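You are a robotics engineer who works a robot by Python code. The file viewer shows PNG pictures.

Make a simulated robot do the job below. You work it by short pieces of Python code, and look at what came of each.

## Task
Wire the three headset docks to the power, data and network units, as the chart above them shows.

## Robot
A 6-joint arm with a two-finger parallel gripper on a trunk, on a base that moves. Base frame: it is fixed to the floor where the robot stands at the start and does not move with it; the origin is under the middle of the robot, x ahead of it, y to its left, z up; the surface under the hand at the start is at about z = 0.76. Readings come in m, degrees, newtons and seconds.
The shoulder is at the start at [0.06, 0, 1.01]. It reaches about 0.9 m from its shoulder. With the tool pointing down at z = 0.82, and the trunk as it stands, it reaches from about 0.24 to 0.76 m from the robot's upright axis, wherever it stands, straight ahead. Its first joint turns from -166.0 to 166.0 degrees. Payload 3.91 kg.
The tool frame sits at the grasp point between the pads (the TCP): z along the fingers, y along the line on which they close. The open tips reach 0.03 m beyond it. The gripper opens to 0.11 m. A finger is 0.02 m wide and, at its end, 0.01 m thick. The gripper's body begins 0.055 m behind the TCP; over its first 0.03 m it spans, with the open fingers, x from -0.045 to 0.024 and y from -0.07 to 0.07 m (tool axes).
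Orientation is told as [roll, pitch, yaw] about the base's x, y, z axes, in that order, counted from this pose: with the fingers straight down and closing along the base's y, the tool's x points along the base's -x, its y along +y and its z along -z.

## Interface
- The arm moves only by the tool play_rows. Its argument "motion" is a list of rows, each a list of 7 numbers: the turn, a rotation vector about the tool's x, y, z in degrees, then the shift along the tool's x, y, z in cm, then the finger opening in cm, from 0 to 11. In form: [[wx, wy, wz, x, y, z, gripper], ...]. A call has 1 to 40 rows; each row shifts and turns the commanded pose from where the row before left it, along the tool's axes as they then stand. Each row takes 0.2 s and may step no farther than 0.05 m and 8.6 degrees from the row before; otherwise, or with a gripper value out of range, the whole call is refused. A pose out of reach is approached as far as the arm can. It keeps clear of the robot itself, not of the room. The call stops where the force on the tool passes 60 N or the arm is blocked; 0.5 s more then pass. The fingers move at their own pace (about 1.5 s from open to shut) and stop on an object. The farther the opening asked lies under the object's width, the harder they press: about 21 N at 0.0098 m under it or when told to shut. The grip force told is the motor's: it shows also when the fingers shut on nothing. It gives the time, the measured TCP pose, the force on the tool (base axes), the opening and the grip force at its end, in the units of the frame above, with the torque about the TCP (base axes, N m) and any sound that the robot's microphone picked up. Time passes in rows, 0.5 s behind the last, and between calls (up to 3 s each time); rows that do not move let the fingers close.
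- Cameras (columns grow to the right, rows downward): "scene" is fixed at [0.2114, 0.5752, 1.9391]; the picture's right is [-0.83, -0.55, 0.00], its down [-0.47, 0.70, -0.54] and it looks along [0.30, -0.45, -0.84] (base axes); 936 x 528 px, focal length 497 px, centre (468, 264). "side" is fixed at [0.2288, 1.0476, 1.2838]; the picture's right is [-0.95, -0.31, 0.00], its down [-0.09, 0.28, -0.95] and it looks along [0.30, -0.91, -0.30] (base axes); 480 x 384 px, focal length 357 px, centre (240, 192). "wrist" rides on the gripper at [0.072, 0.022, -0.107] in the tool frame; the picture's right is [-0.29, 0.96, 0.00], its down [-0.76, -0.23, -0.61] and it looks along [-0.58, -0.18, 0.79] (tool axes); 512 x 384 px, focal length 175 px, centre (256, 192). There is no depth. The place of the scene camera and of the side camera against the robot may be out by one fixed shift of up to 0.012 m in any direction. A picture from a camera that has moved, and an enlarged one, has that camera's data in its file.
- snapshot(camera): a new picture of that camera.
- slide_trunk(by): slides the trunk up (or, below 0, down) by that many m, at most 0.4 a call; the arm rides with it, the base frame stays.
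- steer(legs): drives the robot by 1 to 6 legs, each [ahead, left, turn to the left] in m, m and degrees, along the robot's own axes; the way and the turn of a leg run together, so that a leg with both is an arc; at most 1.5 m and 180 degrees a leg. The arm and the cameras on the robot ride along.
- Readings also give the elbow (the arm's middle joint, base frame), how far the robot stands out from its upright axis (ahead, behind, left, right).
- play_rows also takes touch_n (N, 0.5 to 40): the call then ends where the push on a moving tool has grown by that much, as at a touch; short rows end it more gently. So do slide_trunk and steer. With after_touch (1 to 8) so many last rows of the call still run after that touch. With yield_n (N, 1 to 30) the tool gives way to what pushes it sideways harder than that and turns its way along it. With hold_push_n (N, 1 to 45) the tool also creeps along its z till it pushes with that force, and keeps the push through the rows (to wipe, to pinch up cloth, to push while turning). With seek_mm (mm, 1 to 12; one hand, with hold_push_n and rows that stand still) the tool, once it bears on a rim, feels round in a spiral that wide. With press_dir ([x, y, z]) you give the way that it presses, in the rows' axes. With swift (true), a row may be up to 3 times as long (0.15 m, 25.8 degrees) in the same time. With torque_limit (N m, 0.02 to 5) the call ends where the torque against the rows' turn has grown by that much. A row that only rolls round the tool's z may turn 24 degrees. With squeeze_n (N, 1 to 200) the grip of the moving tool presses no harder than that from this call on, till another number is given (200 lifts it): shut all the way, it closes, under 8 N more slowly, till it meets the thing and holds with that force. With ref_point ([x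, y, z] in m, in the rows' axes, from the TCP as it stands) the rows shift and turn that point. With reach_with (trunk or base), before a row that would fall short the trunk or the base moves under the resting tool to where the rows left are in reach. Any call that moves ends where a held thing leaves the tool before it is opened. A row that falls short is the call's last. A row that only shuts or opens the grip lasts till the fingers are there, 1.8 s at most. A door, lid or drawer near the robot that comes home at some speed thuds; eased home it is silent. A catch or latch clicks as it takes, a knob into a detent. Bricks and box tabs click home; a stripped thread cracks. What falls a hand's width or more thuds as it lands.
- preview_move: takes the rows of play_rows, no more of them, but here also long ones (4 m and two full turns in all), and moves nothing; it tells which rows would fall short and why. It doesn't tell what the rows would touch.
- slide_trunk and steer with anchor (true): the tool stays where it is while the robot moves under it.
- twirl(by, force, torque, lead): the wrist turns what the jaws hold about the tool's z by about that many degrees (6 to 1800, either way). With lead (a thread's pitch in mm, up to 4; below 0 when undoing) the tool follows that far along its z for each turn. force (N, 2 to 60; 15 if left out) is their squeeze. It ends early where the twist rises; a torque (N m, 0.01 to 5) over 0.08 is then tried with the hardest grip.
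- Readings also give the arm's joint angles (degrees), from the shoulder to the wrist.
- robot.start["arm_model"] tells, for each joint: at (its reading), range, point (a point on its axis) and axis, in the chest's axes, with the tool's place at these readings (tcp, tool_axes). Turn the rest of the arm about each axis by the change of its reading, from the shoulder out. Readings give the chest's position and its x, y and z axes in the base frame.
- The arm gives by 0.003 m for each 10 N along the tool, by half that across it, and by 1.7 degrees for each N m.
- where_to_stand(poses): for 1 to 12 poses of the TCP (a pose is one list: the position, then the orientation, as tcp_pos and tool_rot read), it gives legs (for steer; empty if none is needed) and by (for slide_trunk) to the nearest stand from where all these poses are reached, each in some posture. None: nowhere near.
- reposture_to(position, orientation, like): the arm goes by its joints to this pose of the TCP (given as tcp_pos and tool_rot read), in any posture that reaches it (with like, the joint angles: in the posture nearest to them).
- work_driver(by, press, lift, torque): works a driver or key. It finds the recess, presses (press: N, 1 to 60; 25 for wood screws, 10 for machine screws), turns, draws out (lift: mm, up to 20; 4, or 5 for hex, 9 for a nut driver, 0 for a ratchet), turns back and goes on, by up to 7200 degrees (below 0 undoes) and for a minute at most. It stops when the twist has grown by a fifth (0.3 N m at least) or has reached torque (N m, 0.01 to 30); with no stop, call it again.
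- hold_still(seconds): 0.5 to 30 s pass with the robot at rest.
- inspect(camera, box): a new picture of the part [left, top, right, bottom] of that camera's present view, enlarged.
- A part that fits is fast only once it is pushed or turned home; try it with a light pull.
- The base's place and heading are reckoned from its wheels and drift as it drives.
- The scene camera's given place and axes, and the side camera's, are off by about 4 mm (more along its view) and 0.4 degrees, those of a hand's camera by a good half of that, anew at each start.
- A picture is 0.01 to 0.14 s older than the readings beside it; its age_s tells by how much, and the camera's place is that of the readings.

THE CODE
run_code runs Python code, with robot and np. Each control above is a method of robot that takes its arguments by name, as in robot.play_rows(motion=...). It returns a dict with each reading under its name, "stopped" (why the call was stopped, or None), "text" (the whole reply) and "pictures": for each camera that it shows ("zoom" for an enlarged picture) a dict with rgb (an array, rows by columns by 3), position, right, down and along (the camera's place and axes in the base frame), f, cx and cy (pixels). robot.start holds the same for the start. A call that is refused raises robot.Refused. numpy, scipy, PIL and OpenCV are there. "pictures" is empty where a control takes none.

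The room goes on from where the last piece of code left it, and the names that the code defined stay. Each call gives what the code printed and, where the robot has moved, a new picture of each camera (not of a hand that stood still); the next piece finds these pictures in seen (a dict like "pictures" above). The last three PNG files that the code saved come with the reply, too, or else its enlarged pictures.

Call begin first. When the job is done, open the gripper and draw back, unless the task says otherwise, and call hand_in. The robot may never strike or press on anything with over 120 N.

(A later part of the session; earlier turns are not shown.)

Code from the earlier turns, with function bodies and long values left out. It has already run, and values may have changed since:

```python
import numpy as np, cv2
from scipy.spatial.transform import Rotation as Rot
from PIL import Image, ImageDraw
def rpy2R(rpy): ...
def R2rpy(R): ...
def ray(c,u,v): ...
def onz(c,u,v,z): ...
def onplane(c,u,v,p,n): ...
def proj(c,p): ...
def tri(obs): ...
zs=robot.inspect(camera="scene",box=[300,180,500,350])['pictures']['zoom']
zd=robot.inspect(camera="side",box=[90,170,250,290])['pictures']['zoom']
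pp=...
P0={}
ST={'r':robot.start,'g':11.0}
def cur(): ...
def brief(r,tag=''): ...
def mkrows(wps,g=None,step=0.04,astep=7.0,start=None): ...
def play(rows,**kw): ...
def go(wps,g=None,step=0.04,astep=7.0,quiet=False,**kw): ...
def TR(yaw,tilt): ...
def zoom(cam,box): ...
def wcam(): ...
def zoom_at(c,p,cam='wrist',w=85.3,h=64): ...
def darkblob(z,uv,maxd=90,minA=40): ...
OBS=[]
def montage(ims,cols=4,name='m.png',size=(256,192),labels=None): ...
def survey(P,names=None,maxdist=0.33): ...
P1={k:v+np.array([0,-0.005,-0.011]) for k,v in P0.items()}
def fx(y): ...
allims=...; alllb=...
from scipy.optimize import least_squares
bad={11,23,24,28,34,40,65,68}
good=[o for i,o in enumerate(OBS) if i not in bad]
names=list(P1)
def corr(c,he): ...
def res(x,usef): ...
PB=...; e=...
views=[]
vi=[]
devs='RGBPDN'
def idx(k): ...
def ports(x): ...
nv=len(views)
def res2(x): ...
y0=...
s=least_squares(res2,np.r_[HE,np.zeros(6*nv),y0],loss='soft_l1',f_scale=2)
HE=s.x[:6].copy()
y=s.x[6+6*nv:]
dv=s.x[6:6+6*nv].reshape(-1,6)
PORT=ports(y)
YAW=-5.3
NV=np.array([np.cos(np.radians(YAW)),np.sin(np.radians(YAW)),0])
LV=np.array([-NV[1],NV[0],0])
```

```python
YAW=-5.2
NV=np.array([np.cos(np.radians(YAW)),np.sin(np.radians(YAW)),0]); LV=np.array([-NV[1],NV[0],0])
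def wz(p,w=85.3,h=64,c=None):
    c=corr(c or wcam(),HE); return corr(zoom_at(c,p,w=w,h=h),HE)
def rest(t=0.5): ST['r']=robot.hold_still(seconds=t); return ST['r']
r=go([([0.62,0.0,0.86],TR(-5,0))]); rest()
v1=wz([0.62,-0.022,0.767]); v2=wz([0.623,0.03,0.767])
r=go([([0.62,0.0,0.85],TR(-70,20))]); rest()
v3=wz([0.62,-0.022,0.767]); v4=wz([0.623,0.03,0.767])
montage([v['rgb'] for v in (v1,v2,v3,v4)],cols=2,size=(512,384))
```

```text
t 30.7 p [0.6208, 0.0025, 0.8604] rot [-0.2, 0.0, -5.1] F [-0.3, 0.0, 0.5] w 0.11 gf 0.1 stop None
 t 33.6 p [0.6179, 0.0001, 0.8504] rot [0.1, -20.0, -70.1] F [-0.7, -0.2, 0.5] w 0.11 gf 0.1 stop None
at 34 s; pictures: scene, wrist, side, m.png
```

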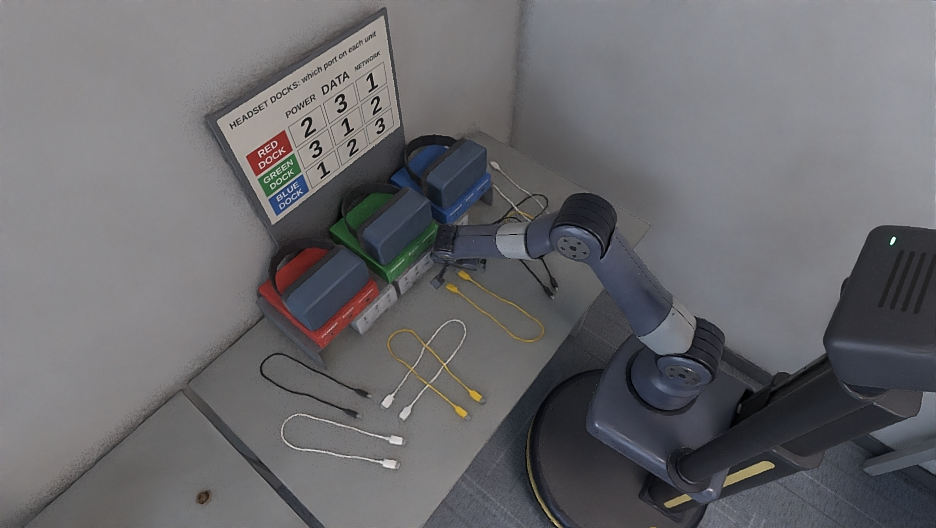

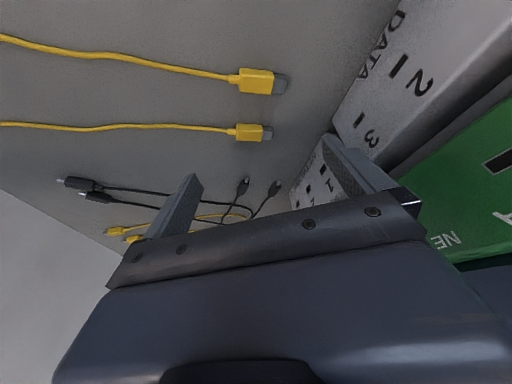

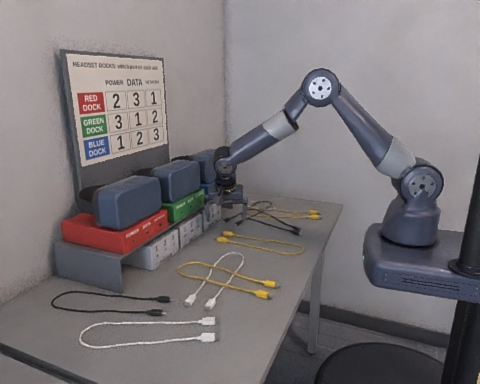

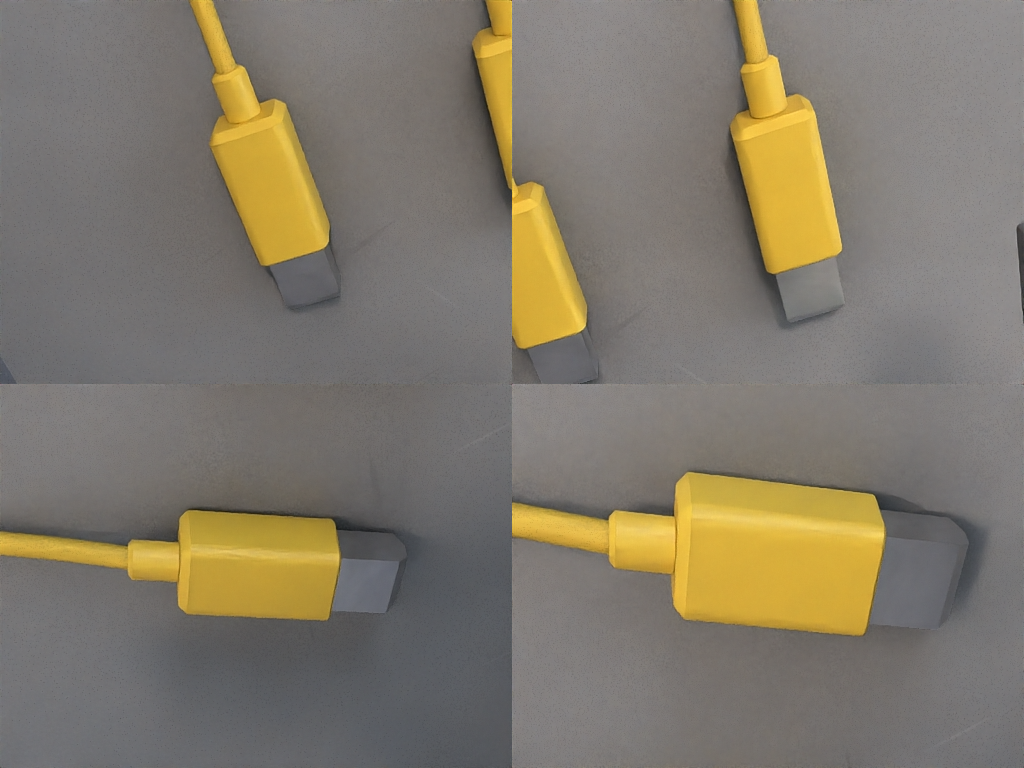

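```python
from scipy.spatial import ConvexHull
from scipy import ndimage as ndi
import itertools
def projn(c,P):
    q=np.asarray(P)-c['position']; z=q@c['along']
    return np.c_[c['cx']+c['f']*(q@c['right'])/z, c['cy']+c['f']*(q@c['down'])/z]
def cbox(L,W,H,ch):
    pts=[]
    for s in itertools.product((-1,1),repeat=3):
        for a in range(3):
            h=np.array([L/2-ch,W/2-ch,H/2-ch]); h[a]+=ch; pts.append(h*s)
    return np.array(pts)
def outline(c,P,n=120):
    uv=projn(c,P); h=uv[ConvexHull(uv).vertices]
    # fixed-angle sampling round the centroid
    ce=uv.mean(0); h2=np.vstack([h,h[:1]])
    d=np.r_[0,np.cumsum(np.linalg.norm(np.diff(h2,axis=0),axis=1))]
    return h2,d,ce
def samp(c,P,dirs):
    uv=projn(c,P); hull=ConvexHull(uv); ce=uv.mean(0)
    A=hull.equations[:,:2]; b=-(hull.equations[:,2]+A@ce)
    den=dirs@A.T; t=np.where(den>1e-9,b/np.maximum(den,1e-9),1e9); j=t.argmin(1)
    return ce+dirs*t.min(1)[:,None],A[j]
def ymask(rgb):
    f=rgb.astype(float); return ((f[...,0]+f[...,1])/2-f[...,2])>60
def sdf(m): return ndi.gaussian_filter(np.where(m,-(ndi.distance_transform_edt(m)-0.5),ndi.distance_transform_edt(~m)-0.5),0.8)
def look(D,uv): return ndi.map_coordinates(D,[uv[:,1]-0.5,uv[:,0]-0.5],order=1,mode='nearest')
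def Rz(a): return Rot.from_euler('z',a,degrees=True).as_matrix()
ang=np.linspace(0,2*np.pi,120,endpoint=False); DIRS=np.c_[np.cos(ang),np.sin(ang)]
vs=[(v1,0),(v2,1),(v3,0),(v4,1)]; Ds=[sdf(ymask(v['rgb'])) for v,_ in vs]
def rf(x):
    L,W,H,ch,zc=x[:5]; out=[]
    for (v,i),D in zip(vs,Ds):
        px,py,ya=x[5+3*i:8+3*i]
        P=cbox(L,W,H,ch)@Rz(ya).T+[px,py,zc]
        out+=list(look(D,samp(v,P,DIRS)[0]))
    return np.array(out)
a=tri([(v1,270,183),(v3,260,181)])[0]; b=tri([(v2,275,185),(v4,265,170)])[0]; print(a,b)
s=least_squares(rf,[0.03,0.018,0.013,0.0015,a[2],a[0],a[1],0,b[0],b[1],0],loss='cauchy',f_scale=1.5,x_scale=[.001]*7+[1,.001,.001,1])
print(s.x,np.median(np.abs(s.fun)))
def drawhull(im,c,P,col):
    h,_,_=outline(c,P); ImageDraw.Draw(im).line([tuple(q) for q in h],fill=col,width=1)
ims=[]
for v,i in vs:
    L,W,H,ch,zc=s.x[:5]; px,py,ya=s.x[5+3*i:8+3*i]
    im=Image.fromarray(v['rgb']); drawhull(im,v,cbox(L,W,H,ch)@Rz(ya).T+[px,py,zc],(255,0,0))
    drawhull(im,v,(cbox(0.014,0.0117,0.008,0.0001)+[L/2+0.007,0,0])@Rz(ya).T+[px,py,zc],(0,255,255)); ims.append(im)
montage(ims,cols=2,size=(512,384))
```

```text
[ 0.62   -0.0188  0.7672] [0.6235 0.0335 0.7673]
[ 0.0281  0.0146  0.0114  0.0009  0.7692  0.6196 -0.018  -4.1426  0.6235  0.0336 -3.9889] 0.5381109038853504
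at 34 s; pictures: m.png
```

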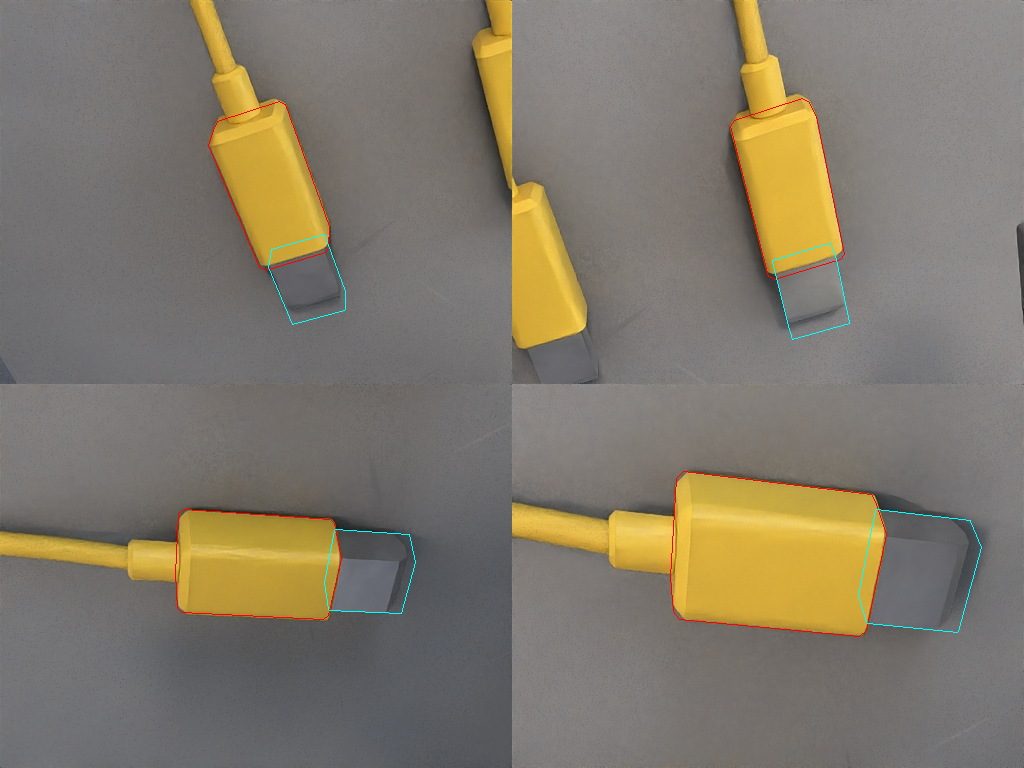

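```python
Y1fit=s.x.copy()
CE={}
for cam,z,j in (('scene',zs,0),('side',zd,1)):
    uvs={}
    for k in names:
        b=darkblob(z,np.array(pp[k][j],float),maxd=5,minA=8)
        uvs[k]=b[1] if b is not None else np.array(pp[k][j])+0.5
    f=lambda he: np.r_[np.concatenate([proj(corr(z,he),PORT[k])-uvs[k] for k in names])/0.5,he[:3]/0.006,he[3:]/0.008]
    ss=least_squares(f,np.zeros(6),loss='soft_l1'); CE[cam]=ss.x; print(cam,np.degrees(ss.x[:3]),ss.x[3:]*1000,np.abs(ss.fun[:-6]).mean()*0.5)
CE['wrist']=HE
ZT=0.762
def ortho(cams,x0,x1,y0,y1,z,res,grid=0.05):
    # picture: up = +x, left = +y
    xs=np.arange(x1,x0,-res)-res/2; ys=np.arange(y1,y0,-res)-res/2
    X,Y=np.meshgrid(xs,ys,indexing='ij'); P=np.c_[X.ravel(),Y.ravel(),np.full(X.size,z)]
    out=np.zeros((*X.shape,3),np.uint8)
    for c in cams:
        uv=projn(c,P); H,W=c['rgb'].shape[:2]
        ok=((uv[:,0]>1)&(uv[:,0]<W-1)&(uv[:,1]>1)&(uv[:,1]<H-1)&((P-c['position'])@c['along']>0)).reshape(X.shape)
        w=cv2.remap(c['rgb'],(uv[:,0]-0.5).reshape(X.shape).astype(np.float32),(uv[:,1]-0.5).reshape(X.shape).astype(np.float32),cv2.INTER_LINEAR)
        out[ok]=w[ok]
    im=Image.fromarray(out); d=ImageDraw.Draw(im,'RGBA')
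    if grid:
        for x in np.arange(np.ceil(x0/grid)*grid,x1,grid):
            v=(x1-x)/res; d.line([(0,v),(im.width,v)],fill=(0,255,255,45)); d.text((2,v-10),'%.2f'%x,fill=(0,255,255))
        for y in np.arange(np.ceil(y0/grid)*grid,y1,grid):
            u=(y1-y)/res; d.line([(u,0),(u,im.height)],fill=(0,255,255,45)); d.text((u+2,2),'%.2f'%y,fill=(0,255,255))
    return im
def scene_tiles():
    T=[]
    for (u,v) in [(170,290),(170,400),(380,400),(300,290),(430,290),(300,180),(440,180),(440,90),(500,200)]:
        T.append(corr(zoom('scene',[u,v,u+208,v+117]),CE['scene']))
    return T
def tablemap(name='map.png',box=(0.24,0.92,-0.52,0.62),res=0.0008):
    full=corr(robot.snapshot(camera='scene')['pictures']['scene'],CE['scene'])
    T=[full]+scene_tiles(); im=ortho(T,*box,ZT+0.005,res); im.save(name); return T
r=go([([0.55,-0.02,1.0],TR(-40,10)),([0.39,-0.15,1.25],TR(0,0))]); rest()
T=tablemap()
```

```text
scene [-0.0205 -0.0188 -0.0925] [ 0.9697 -0.8787  0.1013] 0.22008486107384004
side [-0.056  -0.0802 -0.0004] [4.8645 5.1221 0.8427] 0.2904534392703613
 t 37.9 p [0.3903, -0.153, 1.25] rot [0.2, -0.2, 0.0] F [0.2, -0.5, 0.0] w 0.11 gf 0.1 stop None
at 38 s; pictures: scene, wrist, side, map.png
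```

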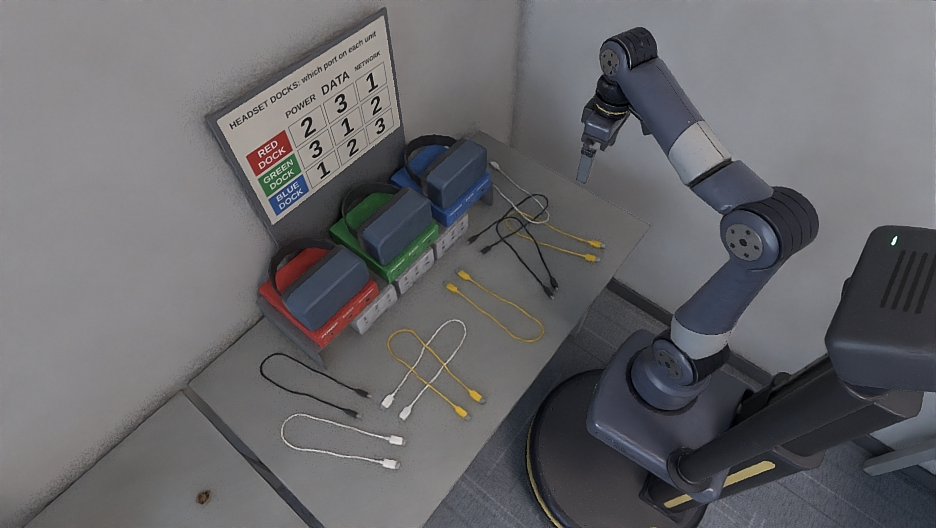

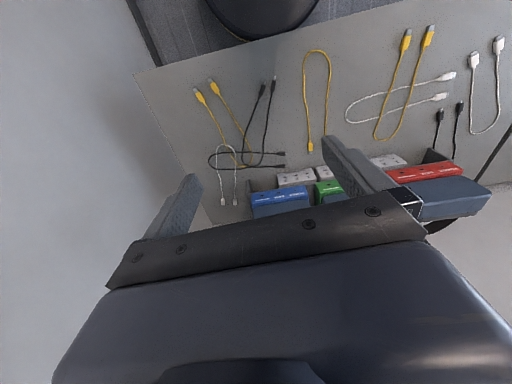

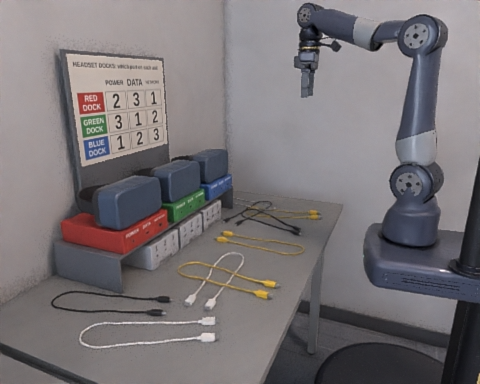

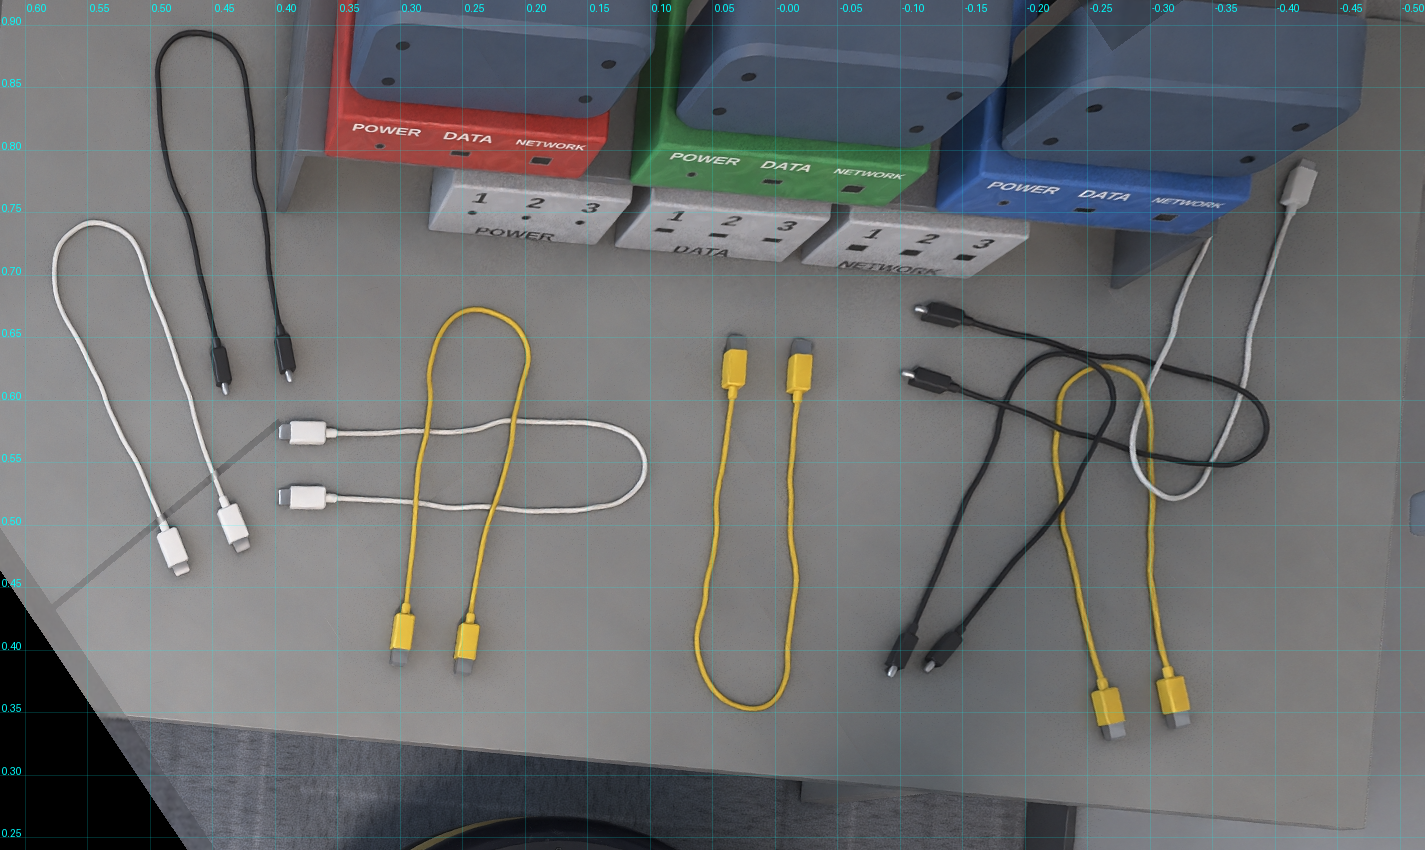

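```python
r=go([([0.52,-0.28,0.98],TR(0,-10)),([0.60,-0.30,0.93],TR(0,-10))]); rest()
c=corr(wcam(),HE)
z=corr(zoom_at(c,[0.585,-0.29,0.765],w=256,h=192),HE)
tiles=[z]
for p in ([0.62,-0.23],[0.62,-0.30],[0.62,-0.36],[0.56,-0.23],[0.55,-0.30],[0.55,-0.36]):
    tiles.append(corr(zoom_at(c,[*p,0.765],w=110,h=82),HE))
ortho([c]+tiles,0.46,0.70,-0.42,-0.12,0.765,0.00025).save('o.png')
```

```text
t 41.3 p [0.5955, -0.3007, 0.9268] rot [0.3, 10.3, -0.1] F [-0.3, -0.7, 0.4] w 0.11 gf 0.1 stop None
at 42 s; pictures: scene, wrist, side, o.png
```

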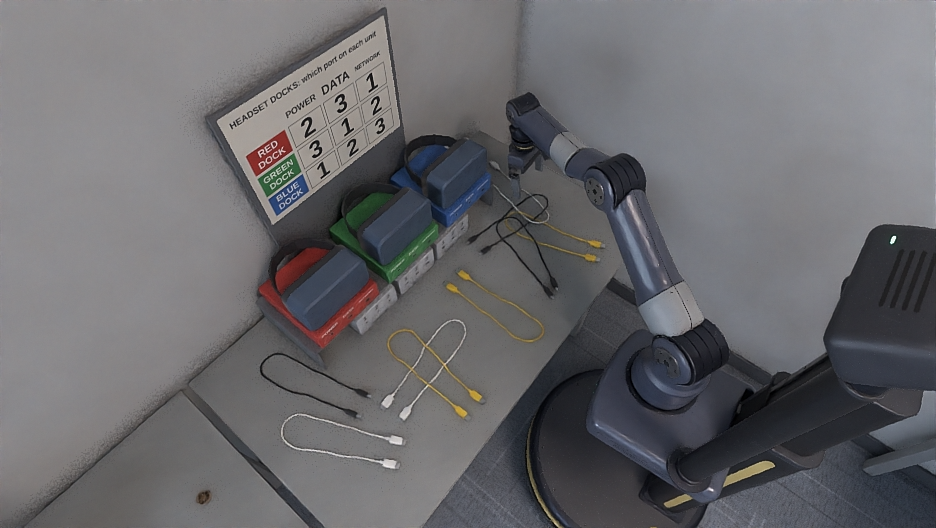

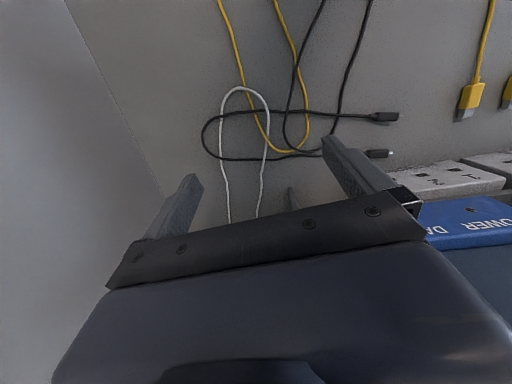

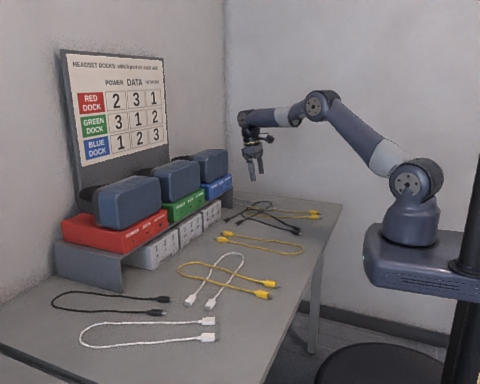

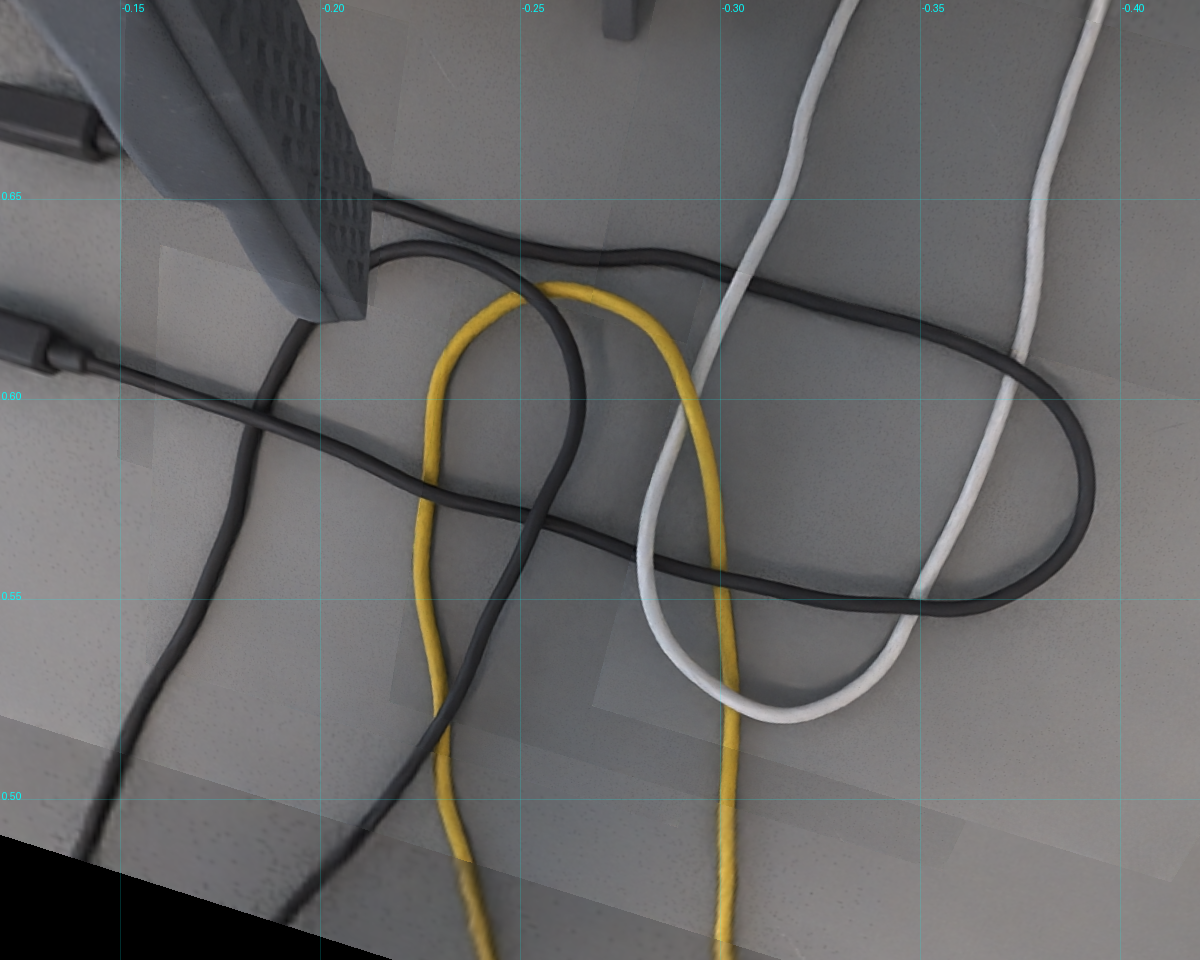

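```python
r=go([([0.5,0.13,0.92],TR(-5,30)),([0.46,0.14,0.812],TR(-5,30))],g=3.0); rest()
p,R=cur()
r=go([(p+[0,0,-0.03],R)],step=0.002,touch_n=2.0)
print(r['text']); r=rest(); brief(r)
p,R=cur(); print('tip centre',p+0.03*R[:,2],'low corner',p+0.03*R[:,2]+0.01*R[:,0])
a=zoom('side',[200,220,280,284]); b=zoom('wrist',[200,110,320,200])
r=go([(p+[0,0,0.03],R)])
```

```text
t 46.0 p [0.4636, 0.1377, 0.8128] rot [-0.1, -30.4, -5.0] F [0.1, 1.6, -0.5] w 0.0304 gf 0.0 stop None
 t 49.8 p [0.4627, 0.1424, 0.7904] rot [-0.1, -30.4, -5.0] F [-0.3, 0.8, 1.0] w 0.0304 gf 0.3 stop stopped in row 14: the force on the tool changed by as much as was asked; the commanded pose now lies on the row's line, as far along as the tool got
time: 49.8
tcp_pos: [0.4627, 0.1424, 0.7904]
tool_rot: [-0.1, -30.4, -5.0]
force: [-0.3, 0.8, 1.0]
moment: [-0.02, 0.0, 0.02]
gripper_width: 0.0304
grip_force: 0.3
joint angles: [-26.8, 44.6, 0.0, 112.9, -103.9, 16.0, 132.6]
elbow: [0.2695, 0.1063, 1.2916]
joints allow a turn about the tool's z of: [40.0, -300.0]
trunk travel left (down, up): [-0.45, 0.14]
robot x, y, heading: [-0.0055, 0.0014, 0.2]
stands out: [0.488, 0.296, 0.296, 0.296]
chest position: [0.0006, 0.0007, 1.0097]
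chest axes: [[1.0, 0.0, -0.0006], [0.0, 1.0, -0.0009], [0.0006, 0.0009, 1.0]]
stopped in row 14: the force on the tool changed by as much as was asked; the commanded pose now lies on the row's line, as far along as the tool got
 t 50.3 p [0.4627, 0.1423, 0.7904] rot [-0.1, -30.4, -5.0] F [-0.5, 0.3, 0.7] w 0.0304 gf 0.4 stop None
tip centre [0.4778 0.1409 0.7645] low corner [0.4692 0.1417 0.7595]
 t 51.0 p [0.462, 0.1436, 0.8226] rot [-0.1, -30.4, -4.9] F [0.1, 0.8, -0.8] w 0.0304 gf 0.0 stop None
at 51 s; pictures: scene, wrist, side, 190_zoom.png, 191_zoom.png
```

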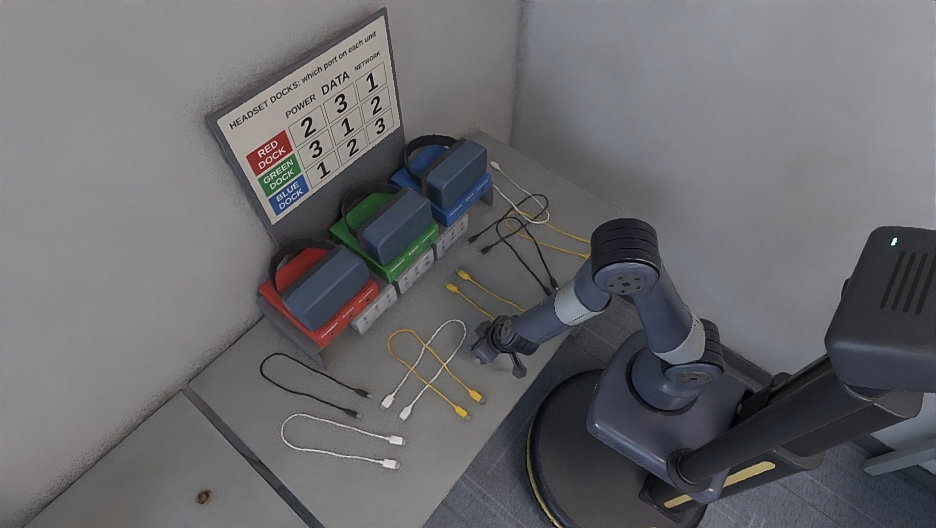

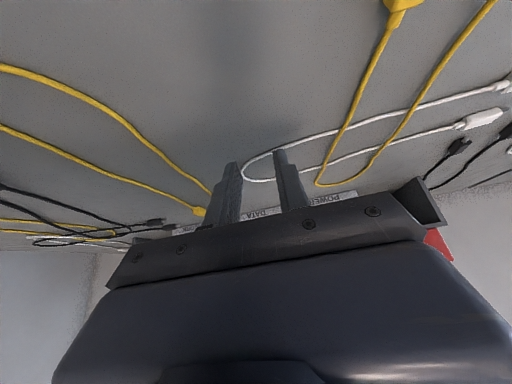

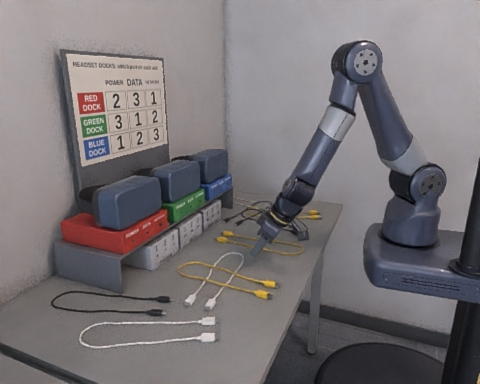

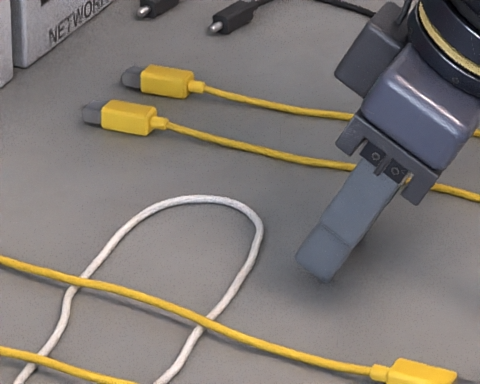

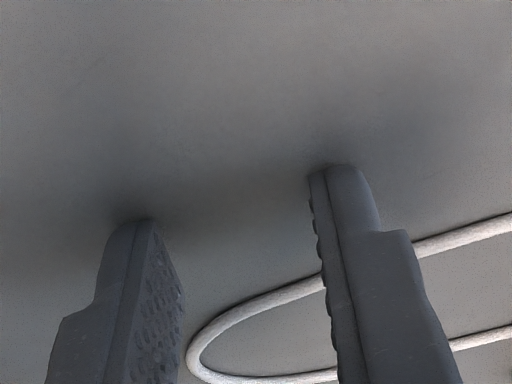

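```python
r=go([([0.5,0.1,0.86],TR(-5.2,30)),([0.63,0.0,0.84],TR(-5.2,30))]); 
for i in range(3): brief(rest(1.0))
p0,Rc=cur(); acc=np.zeros(3)
def rel(d,R=None,g=None,n=1,**kw):
    R=cur()[1] if R is None else R
    return play([[0,0,0,*map(float,R.T@np.array(d)*100/n),ST['g'] if g is None else g]]*n,**kw)
for d in ([0,0,0],[0,2,0],[0,2,0],[0,2,0],[0,-2,0],[0,-2,0],[0,-2,0],[0,0,2],[0,0,2],[0,0,-2],[0,0,-2],[5,0,0],[5,0,0],[-5,0,0],[-5,0,0],[0,0.5,0],[0,0.5,0],[0,0.5,0]):
    d=np.array(d)/1000; acc+=d; r=rel(d,Rc); print(d*1000,'err',(cur()[0]-p0-acc)*1000,r['tool_rot'],r['joint angles'])
```

```text
t 53.5 p [0.6305, -0.0031, 0.8385] rot [-0.3, -29.6, -5.1] F [-0.6, 0.0, 0.0] w 0.0304 gf 0.0 stop None
 t 54.5 p [0.6305, -0.0031, 0.8385] rot [-0.3, -29.6, -5.0] F [0.2, 0.9, -0.1] w 0.0304 gf 0.0 stop None
 t 55.5 p [0.6305, -0.0031, 0.8385] rot [-0.3, -29.6, -5.0] F [-0.5, -0.5, -0.4] w 0.0304 gf 0.0 stop None
 t 56.5 p [0.6305, -0.0031, 0.8385] rot [-0.3, -29.6, -5.0] F [0.6, -0.4, 0.1] w 0.0304 gf 0.1 stop None
[0. 0. 0.] err [0. 0. 0.] [-0.3, -29.6, -5.0] [-0.8, 48.2, 0.0, 86.7, -11.6, 15.9, 16.2]
[0. 2. 0.] err [-1.6  0.7 -0.9] [-0.3, -29.6, -5.0] [-1.1, 48.1, 0.0, 86.8, -12.4, 15.9, 17.3]
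[0. 2. 0.] err [-1.6  0.7 -1.1] [-0.3, -29.6, -5.1] [-1.4, 48.1, 0.0, 86.9, -12.8, 15.9, 17.9]
[0. 2. 0.] err [-0.8  0.3 -0.8] [-0.3, -29.6, -5.1] [-1.6, 48.1, 0.0, 86.8, -13.1, 16.0, 18.4]
[ 0. -2.  0.] err [-1.3  0.4 -0.5] [-0.3, -29.6, -5.0] [-1.4, 48.2, 0.0, 86.8, -12.7, 15.9, 17.8]
[ 0. -2.  0.] err [-0.7  1.7 -1.1] [-0.3, -29.5, -5.0] [-1.2, 48.1, 0.0, 86.8, -12.4, 15.8, 17.3]
[ 0. -2.  0.] err [-0.7  1.6 -1.5] [-0.3, -29.5, -5.1] [-0.9, 48.1, 0.0, 86.8, -11.8, 15.8, 16.6]
[0. 0. 2.] err [-0.3  1.  -2.3] [-0.3, -29.6, -5.0] [-1.0, 48.0, 0.0, 86.7, -12.0, 16.0, 16.8]
[0. 0. 2.] err [-0.8  1.3 -0.4] [-0.3, -29.6, -5.1] [-1.0, 47.7, 0.0, 86.7, -11.7, 16.3, 16.6]
[ 0.  0. -2.] err [-2.2  0.5 -1.5] [-0.3, -29.6, -5.0] [-0.9, 47.8, 0.0, 86.9, -11.8, 16.0, 16.6]
[ 0.  0. -2.] err [-0.3  2.4 -2. ] [-0.3, -29.5, -5.0] [-1.0, 48.3, 0.0, 86.8, -12.1, 15.8, 16.8]
[5. 0. 0.] err [-0.4  0.3 -1.9] [-0.3, -29.5, -5.0] [-0.9, 48.7, 0.0, 85.7, -11.5, 16.3, 16.2]
[5. 0. 0.] err [-2.   1.2 -1.6] [-0.3, -29.5, -5.0] [-1.0, 49.3, 0.0, 84.6, -11.3, 16.8, 16.0]
[-5.  0.  0.] err [-2.3  0.8 -0.6] [-0.3, -29.6, -5.1] [-0.9, 48.7, 0.0, 85.8, -11.6, 16.3, 16.3]
[-5.  0.  0.] err [-1.   0.3  0.2] [-0.3, -29.6, -5.0] [-0.9, 48.3, 0.0, 86.8, -12.0, 15.7, 16.7]
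[0.  0.5 0. ] err [-0.9 -0.1  0.1] [-0.3, -29.6, -5.0] [-0.9, 48.3, 0.0, 86.8, -12.0, 15.7, 16.7]
[0.  0.5 0. ] err [ 0.8  1.5 -0.2] [-0.3, -29.6, -5.0] [-1.1, 48.1, 0.0, 86.7, -12.1, 15.9, 17.0]
[0.  0.5 0. ] err [ 0.8  1.  -0.2] [-0.3, -29.6, -5.0] [-1.1, 48.1, 0.0, 86.7, -12.1, 15.9, 17.0]
at 66 s; pictures: scene, wrist, side
```

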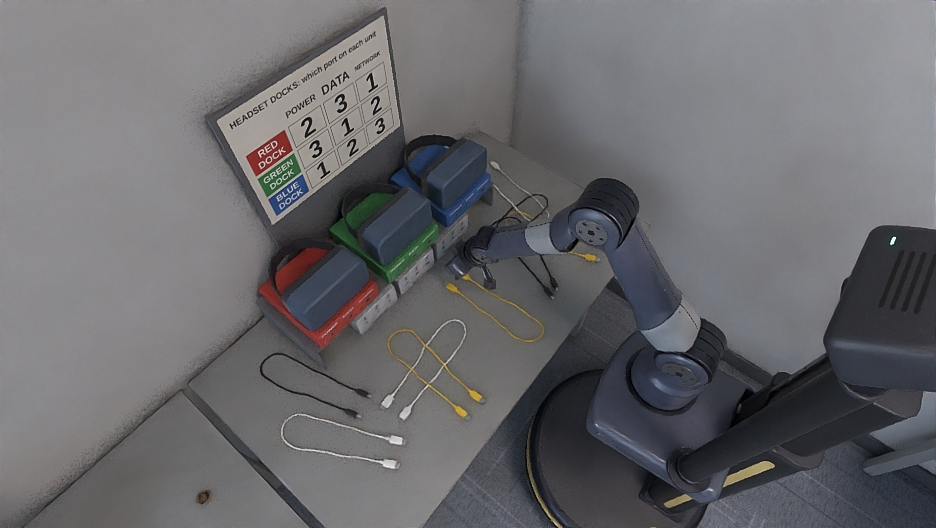

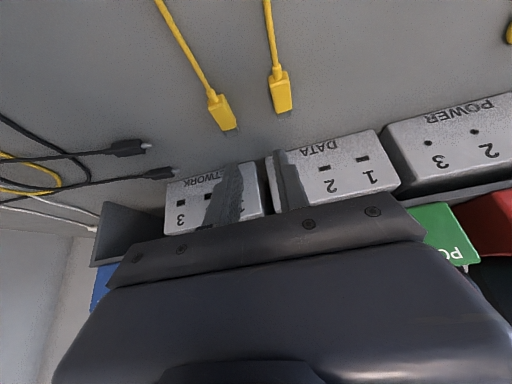

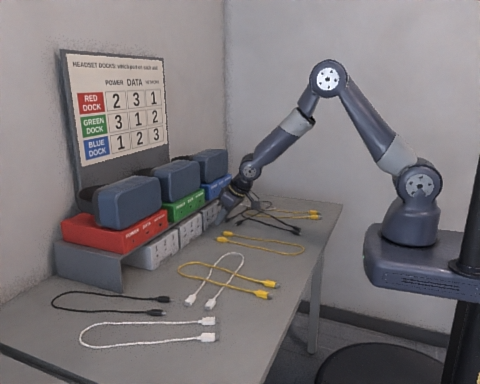

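```python
CMD={'p':cur()[0],'R':cur()[1]}
def sync(a=1.0):
    p,R=cur(); CMD['p']=CMD['p']+a*(p-CMD['p'])
    CMD['R']=CMD['R']@Rot.from_rotvec(a*Rot.from_matrix(CMD['R'].T@R).as_rotvec()).as_matrix()
def play(rows,a=0.3,**kw):
    r=robot.play_rows(motion=rows,**kw); ST['r']=r; ST['g']=rows[-1][6]
    for w in rows:
        CMD['p']=CMD['p']+CMD['R']@np.array(w[3:6])/100; CMD['R']=CMD['R']@Rot.from_rotvec(np.radians(w[:3])).as_matrix()
    big=np.linalg.norm(cur()[0]-CMD['p'])>0.008
    sync(1.0 if (r['stopped'] or 'hold_push_n' in kw or 'yield_n' in kw or big) else a)
    if big and not r['stopped'] and 'hold_push_n' not in kw: print('!! off target:',r['text'][-300:])
    return r
def go(wps,g=None,step=0.04,astep=7.0,quiet=False,**kw):
    rows=mkrows(wps,g,step,astep,start=(CMD['p'].copy(),CMD['R'].copy()))
    for i in range(0,len(rows),40):
        r=play(rows[i:i+40],**kw)
        if r['stopped']: break
    if not quiet or r['stopped']: brief(r)
    return r
def rel(d,g=None,step=0.04,**kw): return go([(CMD['p']+np.array(d),CMD['R'])],g=g,step=step,**kw)
FREE=set(names)
def port_obs(c,ks=None,maxdist=0.30):
    out=[]
    for k in (ks or FREE):
        q=PORT[k]-c['position']
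        if q@c['along']<0.05 or np.linalg.norm(q)>maxdist: continue
        u,v=proj(c,PORT[k])
        if not(15<u<497 and 10<v<(215-(u-256)*0.17)-5): continue
        z=corr(zoom_at(c,PORT[k]),HE); uv=proj(z,PORT[k]); b=darkblob(z,uv,maxd=22)
        if b is None: continue
        pts=np.array([onplane(z,u,v,PORT[k],NV) for u,v in b[3]]); w,h=np.ptp(pts@LV)*1000,np.ptp(pts[:,2])*1000
        t=k[1] if k[0] in 'RGB' else k[0]; ew,eh={'P':(6.6,6.4),'D':(13.4,5.8),'N':(13.1,9.1)}[t]
        if abs(w-ew)<0.8 and abs(h-eh)<0.8: out.append((k,z,b[1]))
    return out
def camfix(c,obs):
    # small correction (camera axes) of this one view from the known ports
    if not obs: return np.zeros(6)
    f=lambda d: np.r_[np.concatenate([proj(corr(z,d),PORT[k])-uv for k,z,uv in obs])/0.4,d[:3]/0.001,d[3:]/0.0006]
    return least_squares(f,np.zeros(6),loss='soft_l1',x_scale=0.001).x
go([([0.58,0,0.90],TR(-5.2,30))])
r=robot.slide_trunk(by=-0.14,anchor=True); ST['r']=r; sync(); print(r['text'])
VS=[]
for pose in [([0.60,0.01,0.85],TR(-5,30)),([0.63,0.0,0.88],TR(-5,5)),([0.60,-0.03,0.85],TR(35,25)),([0.60,0.04,0.85],TR(-45,25))]:
    go([pose],g=11); rest(); c=corr(wcam(),HE); ob=port_obs(c); d=camfix(c,ob); print(len(ob),np.degrees(d[:3]),d[3:]*1000)
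    for i,p in enumerate(([0.62,-0.018,0.767],[0.6235,0.0336,0.767])): VS.append((corr(corr(zoom_at(c,p),HE),d),i))
vs=VS; Ds=[sdf(ymask(v['rgb'])) for v,_ in vs]
s=least_squares(rf,Y1fit-np.r_[0,0,0,0,0.002,np.zeros(6)],loss='cauchy',f_scale=1.5,x_scale=[.001]*7+[1,.001,.001,1])
print(s.x,np.median(np.abs(s.fun)))
ims=[]
for v,i in vs:
    L,W,H,ch,zc=s.x[:5]; px,py,ya=s.x[5+3*i:8+3*i]
    im=Image.fromarray(v['rgb']); drawhull(im,v,cbox(L,W,H,ch)@Rz(ya).T+[px,py,zc],(255,0,0))
    drawhull(im,v,(cbox(0.012,0.0117,0.008,0.0001)+[L/2+0.006,0,0])@Rz(ya).T+[px,py,zc],(0,255,255)); ims.append(im)
montage(ims,cols=4,size=(384,288))
```

```text
t 66.6 p [0.58, -0.0002, 0.8986] rot [0.0, -30.0, -5.2] F [0.5, 0.2, -0.6] w 0.0304 gf 0.0 stop None
time: 69.3
tcp_pos: [0.5797, -0.0003, 0.8987]
tool_rot: [0.0, -30.0, -5.2]
force: [0.2, 0.6, -1.4]
moment: [-0.01, 0.02, 0.01]
gripper_width: 0.0304
grip_force: 0.1
joint angles: [-1.2, 22.2, 0.0, 87.5, -4.8, 40.5, 9.2]
elbow: [0.1718, 0.002, 1.2222]
trunk travel left (down, up): [-0.31, 0.28]
robot x, y, heading: [-0.0055, 0.0014, 0.2]
stands out: [0.604, 0.296, 0.296, 0.296]
chest position: [0.0005, 0.001, 0.871]
chest axes: [[1.0, 0.0, -0.0006], [0.0, 1.0, -0.0005], [0.0006, 0.0005, 1.0]]
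 t 70.7 p [0.5994, 0.0106, 0.8513] rot [0.1, -30.0, -5.2] F [0.4, -0.4, -0.5] w 0.1099 gf 0.1 stop None
5 [-0.0209  0.0093 -0.0572] [-0.4629  0.6321  0.3812]
 t 72.5 p [0.6287, -0.0005, 0.8806] rot [-0.1, -5.2, -5.3] F [-1.0, 0.8, -0.6] w 0.1099 gf 0.1 stop None
5 [ 0.023   0.0246 -0.0117] [-0.5657 -0.4504 -0.1144]
 t 74.9 p [0.5999, -0.0309, 0.8495] rot [0.1, -25.4, 34.7] F [0.2, -0.3, -0.4] w 0.1099 gf 0.0 stop None
4 [-0.0524  0.001   0.0396] [-0.2976  1.1128 -0.1576]
 t 78.2 p [0.6006, 0.0405, 0.8511] rot [-0.2, -24.9, -44.9] F [0.4, -0.3, 0.1] w 0.1099 gf 0.0 stop None
4 [ 0.0048  0.0761 -0.1362] [-0.8193 -0.4684 -0.7314]
[ 0.0288  0.0147  0.0127  0.0015  0.769   0.62   -0.0183 -3.9079  0.6237  0.0335 -3.9426] 0.44736250783889686
at 79 s; pictures: scene, wrist, side, m.png
```

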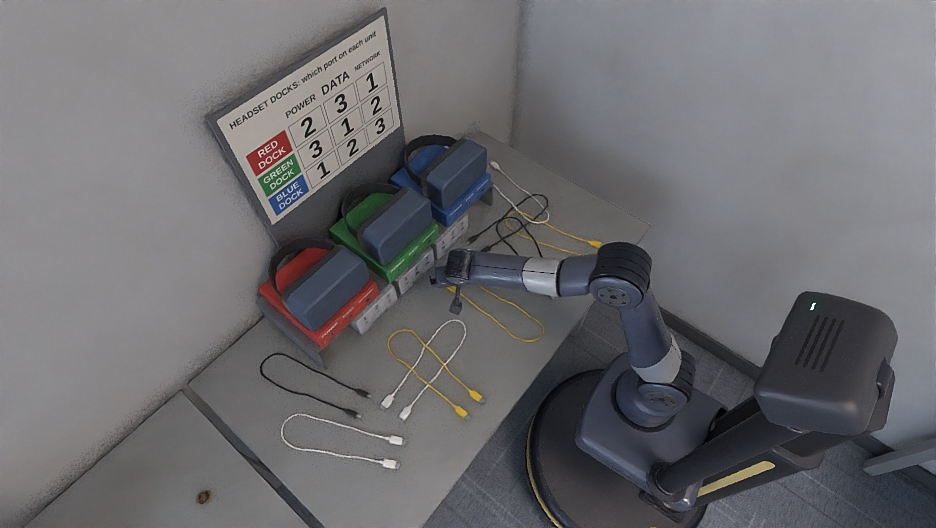

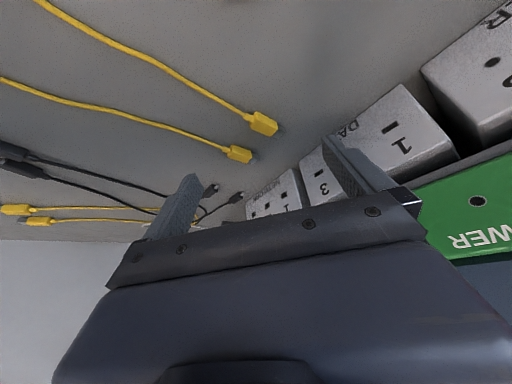

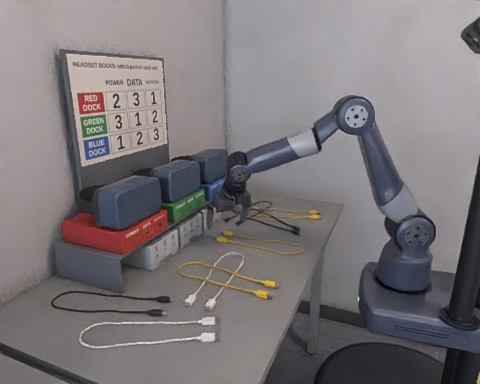

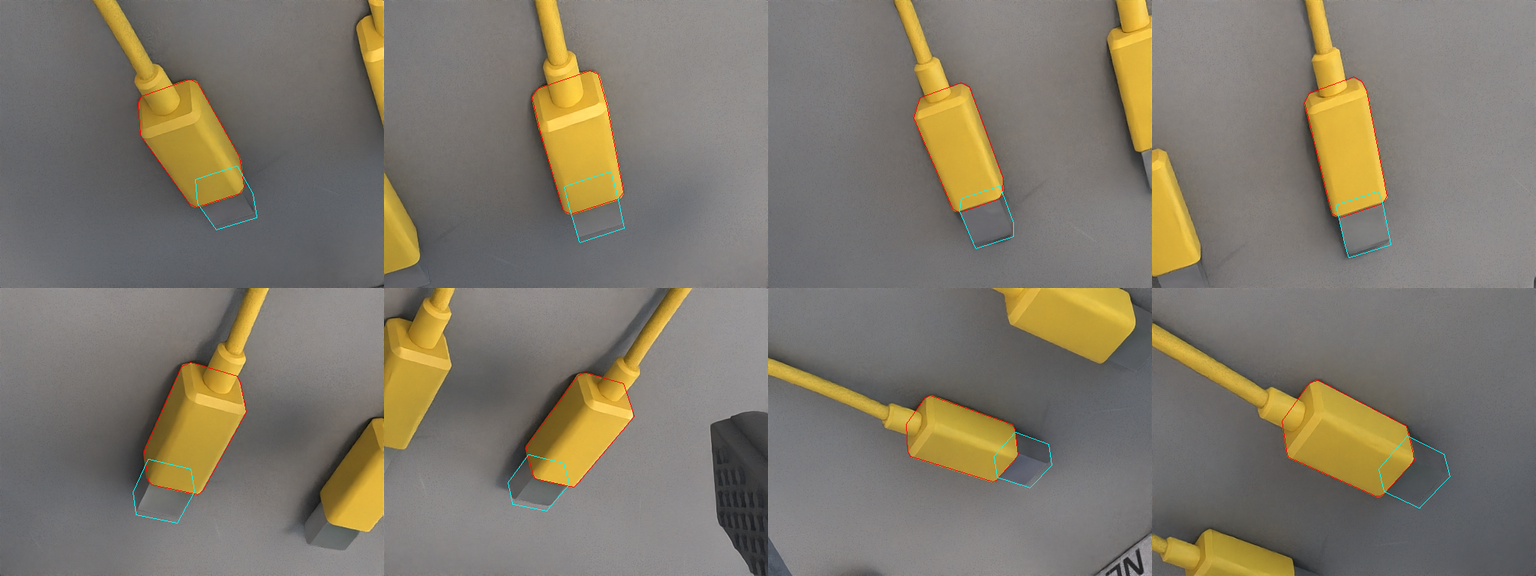

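```python
zs2,zd2=corr(zs,CE['scene']),corr(zd,CE['side'])
for a,b in [((201,413),(100,110)),((216,440),(105,158)),((342,285),(197,66)),((351,315),(202,109)),((429,205),(253,42)),((436,236),(255,82)),((547,97),(322,17)),((552,129),(323,52))]:
    p,e=tri([(zs2,*a),(zd2,*b)]); print('headset dot',p,'behind face mm',round((p@NV-0.7085)*1000,1))
DIM={'Y':(0.0288,0.0147,0.0127,0.0015)}; NOSE={'Y':0.012}; ZC={'Y':0.769}
TILT=30; ZG=0.792
def grasp_pose(px,py,yaw,ahead=0.002,z=ZG,tilt=TILT):
    R=TR(yaw,tilt); a=Rz(yaw)[:,0]
    T=np.array([px,py,0])+ahead*a; p=T-0.03*R[:,2]; p[2]=z
    return p,R
p,R=grasp_pose(0.62,-0.0183,-3.9)
go([(p+[0,0,0.05],R)],g=3.2); go([(p+[0,0,0.015],R)],step=0.02)
go([(p,R)],step=0.004,touch_n=4); rest()
a=wz([0.62,-0.0183,0.769])
r=play([[0,0,0,0,0,0,0]]); brief(r); brief(rest())
b=wz([0.62,-0.0183,0.769]); sd=zoom('side',[190,200,270,264])
montage([a['rgb'],b['rgb'],sd['rgb']],cols=3,size=(512,384))
```

```text
headset dot [0.7557 0.3501 0.99  ] behind face mm 12.4
headset dot [0.756  0.35   0.9478] behind face mm 12.6
headset dot [0.744  0.217  0.9901] behind face mm 12.8
headset dot [0.7432 0.2174 0.9484] behind face mm 11.9
headset dot [0.7353 0.1264 0.9901] behind face mm 12.3
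headset dot [0.7357 0.1264 0.948 ] behind face mm 12.7
headset dot [ 0.7247 -0.01    0.9843] behind face mm 14.1
headset dot [ 0.7244 -0.0104  0.9434] behind face mm 13.8
 t 80.2 p [0.6067, -0.0178, 0.8395] rot [0.3, -30.2, -4.2] F [-0.1, -0.7, -0.1] w 0.0324 gf 0.0 stop None
 t 81.2 p [0.606, -0.0182, 0.805] rot [0.2, -30.0, -3.9] F [-0.2, 0.4, 0.0] w 0.0324 gf 0.0 stop None
 t 82.3 p [0.609, -0.0154, 0.7907] rot [0.1, -30.0, -3.8] F [-0.2, -0.1, -0.5] w 0.0324 gf 0.0 stop None
 t 83.6 p [0.6087, -0.0158, 0.7906] rot [0.0, -30.0, -3.8] F [-0.6, -1.0, 1.4] w 0.0137 gf 21.2 stop None
 t 84.1 p [0.6087, -0.0157, 0.7906] rot [0.0, -30.0, -3.8] F [-0.1, -0.6, 1.5] w 0.0137 gf 21.3 stop None
at 84 s; pictures: scene, wrist, side, m.png
```

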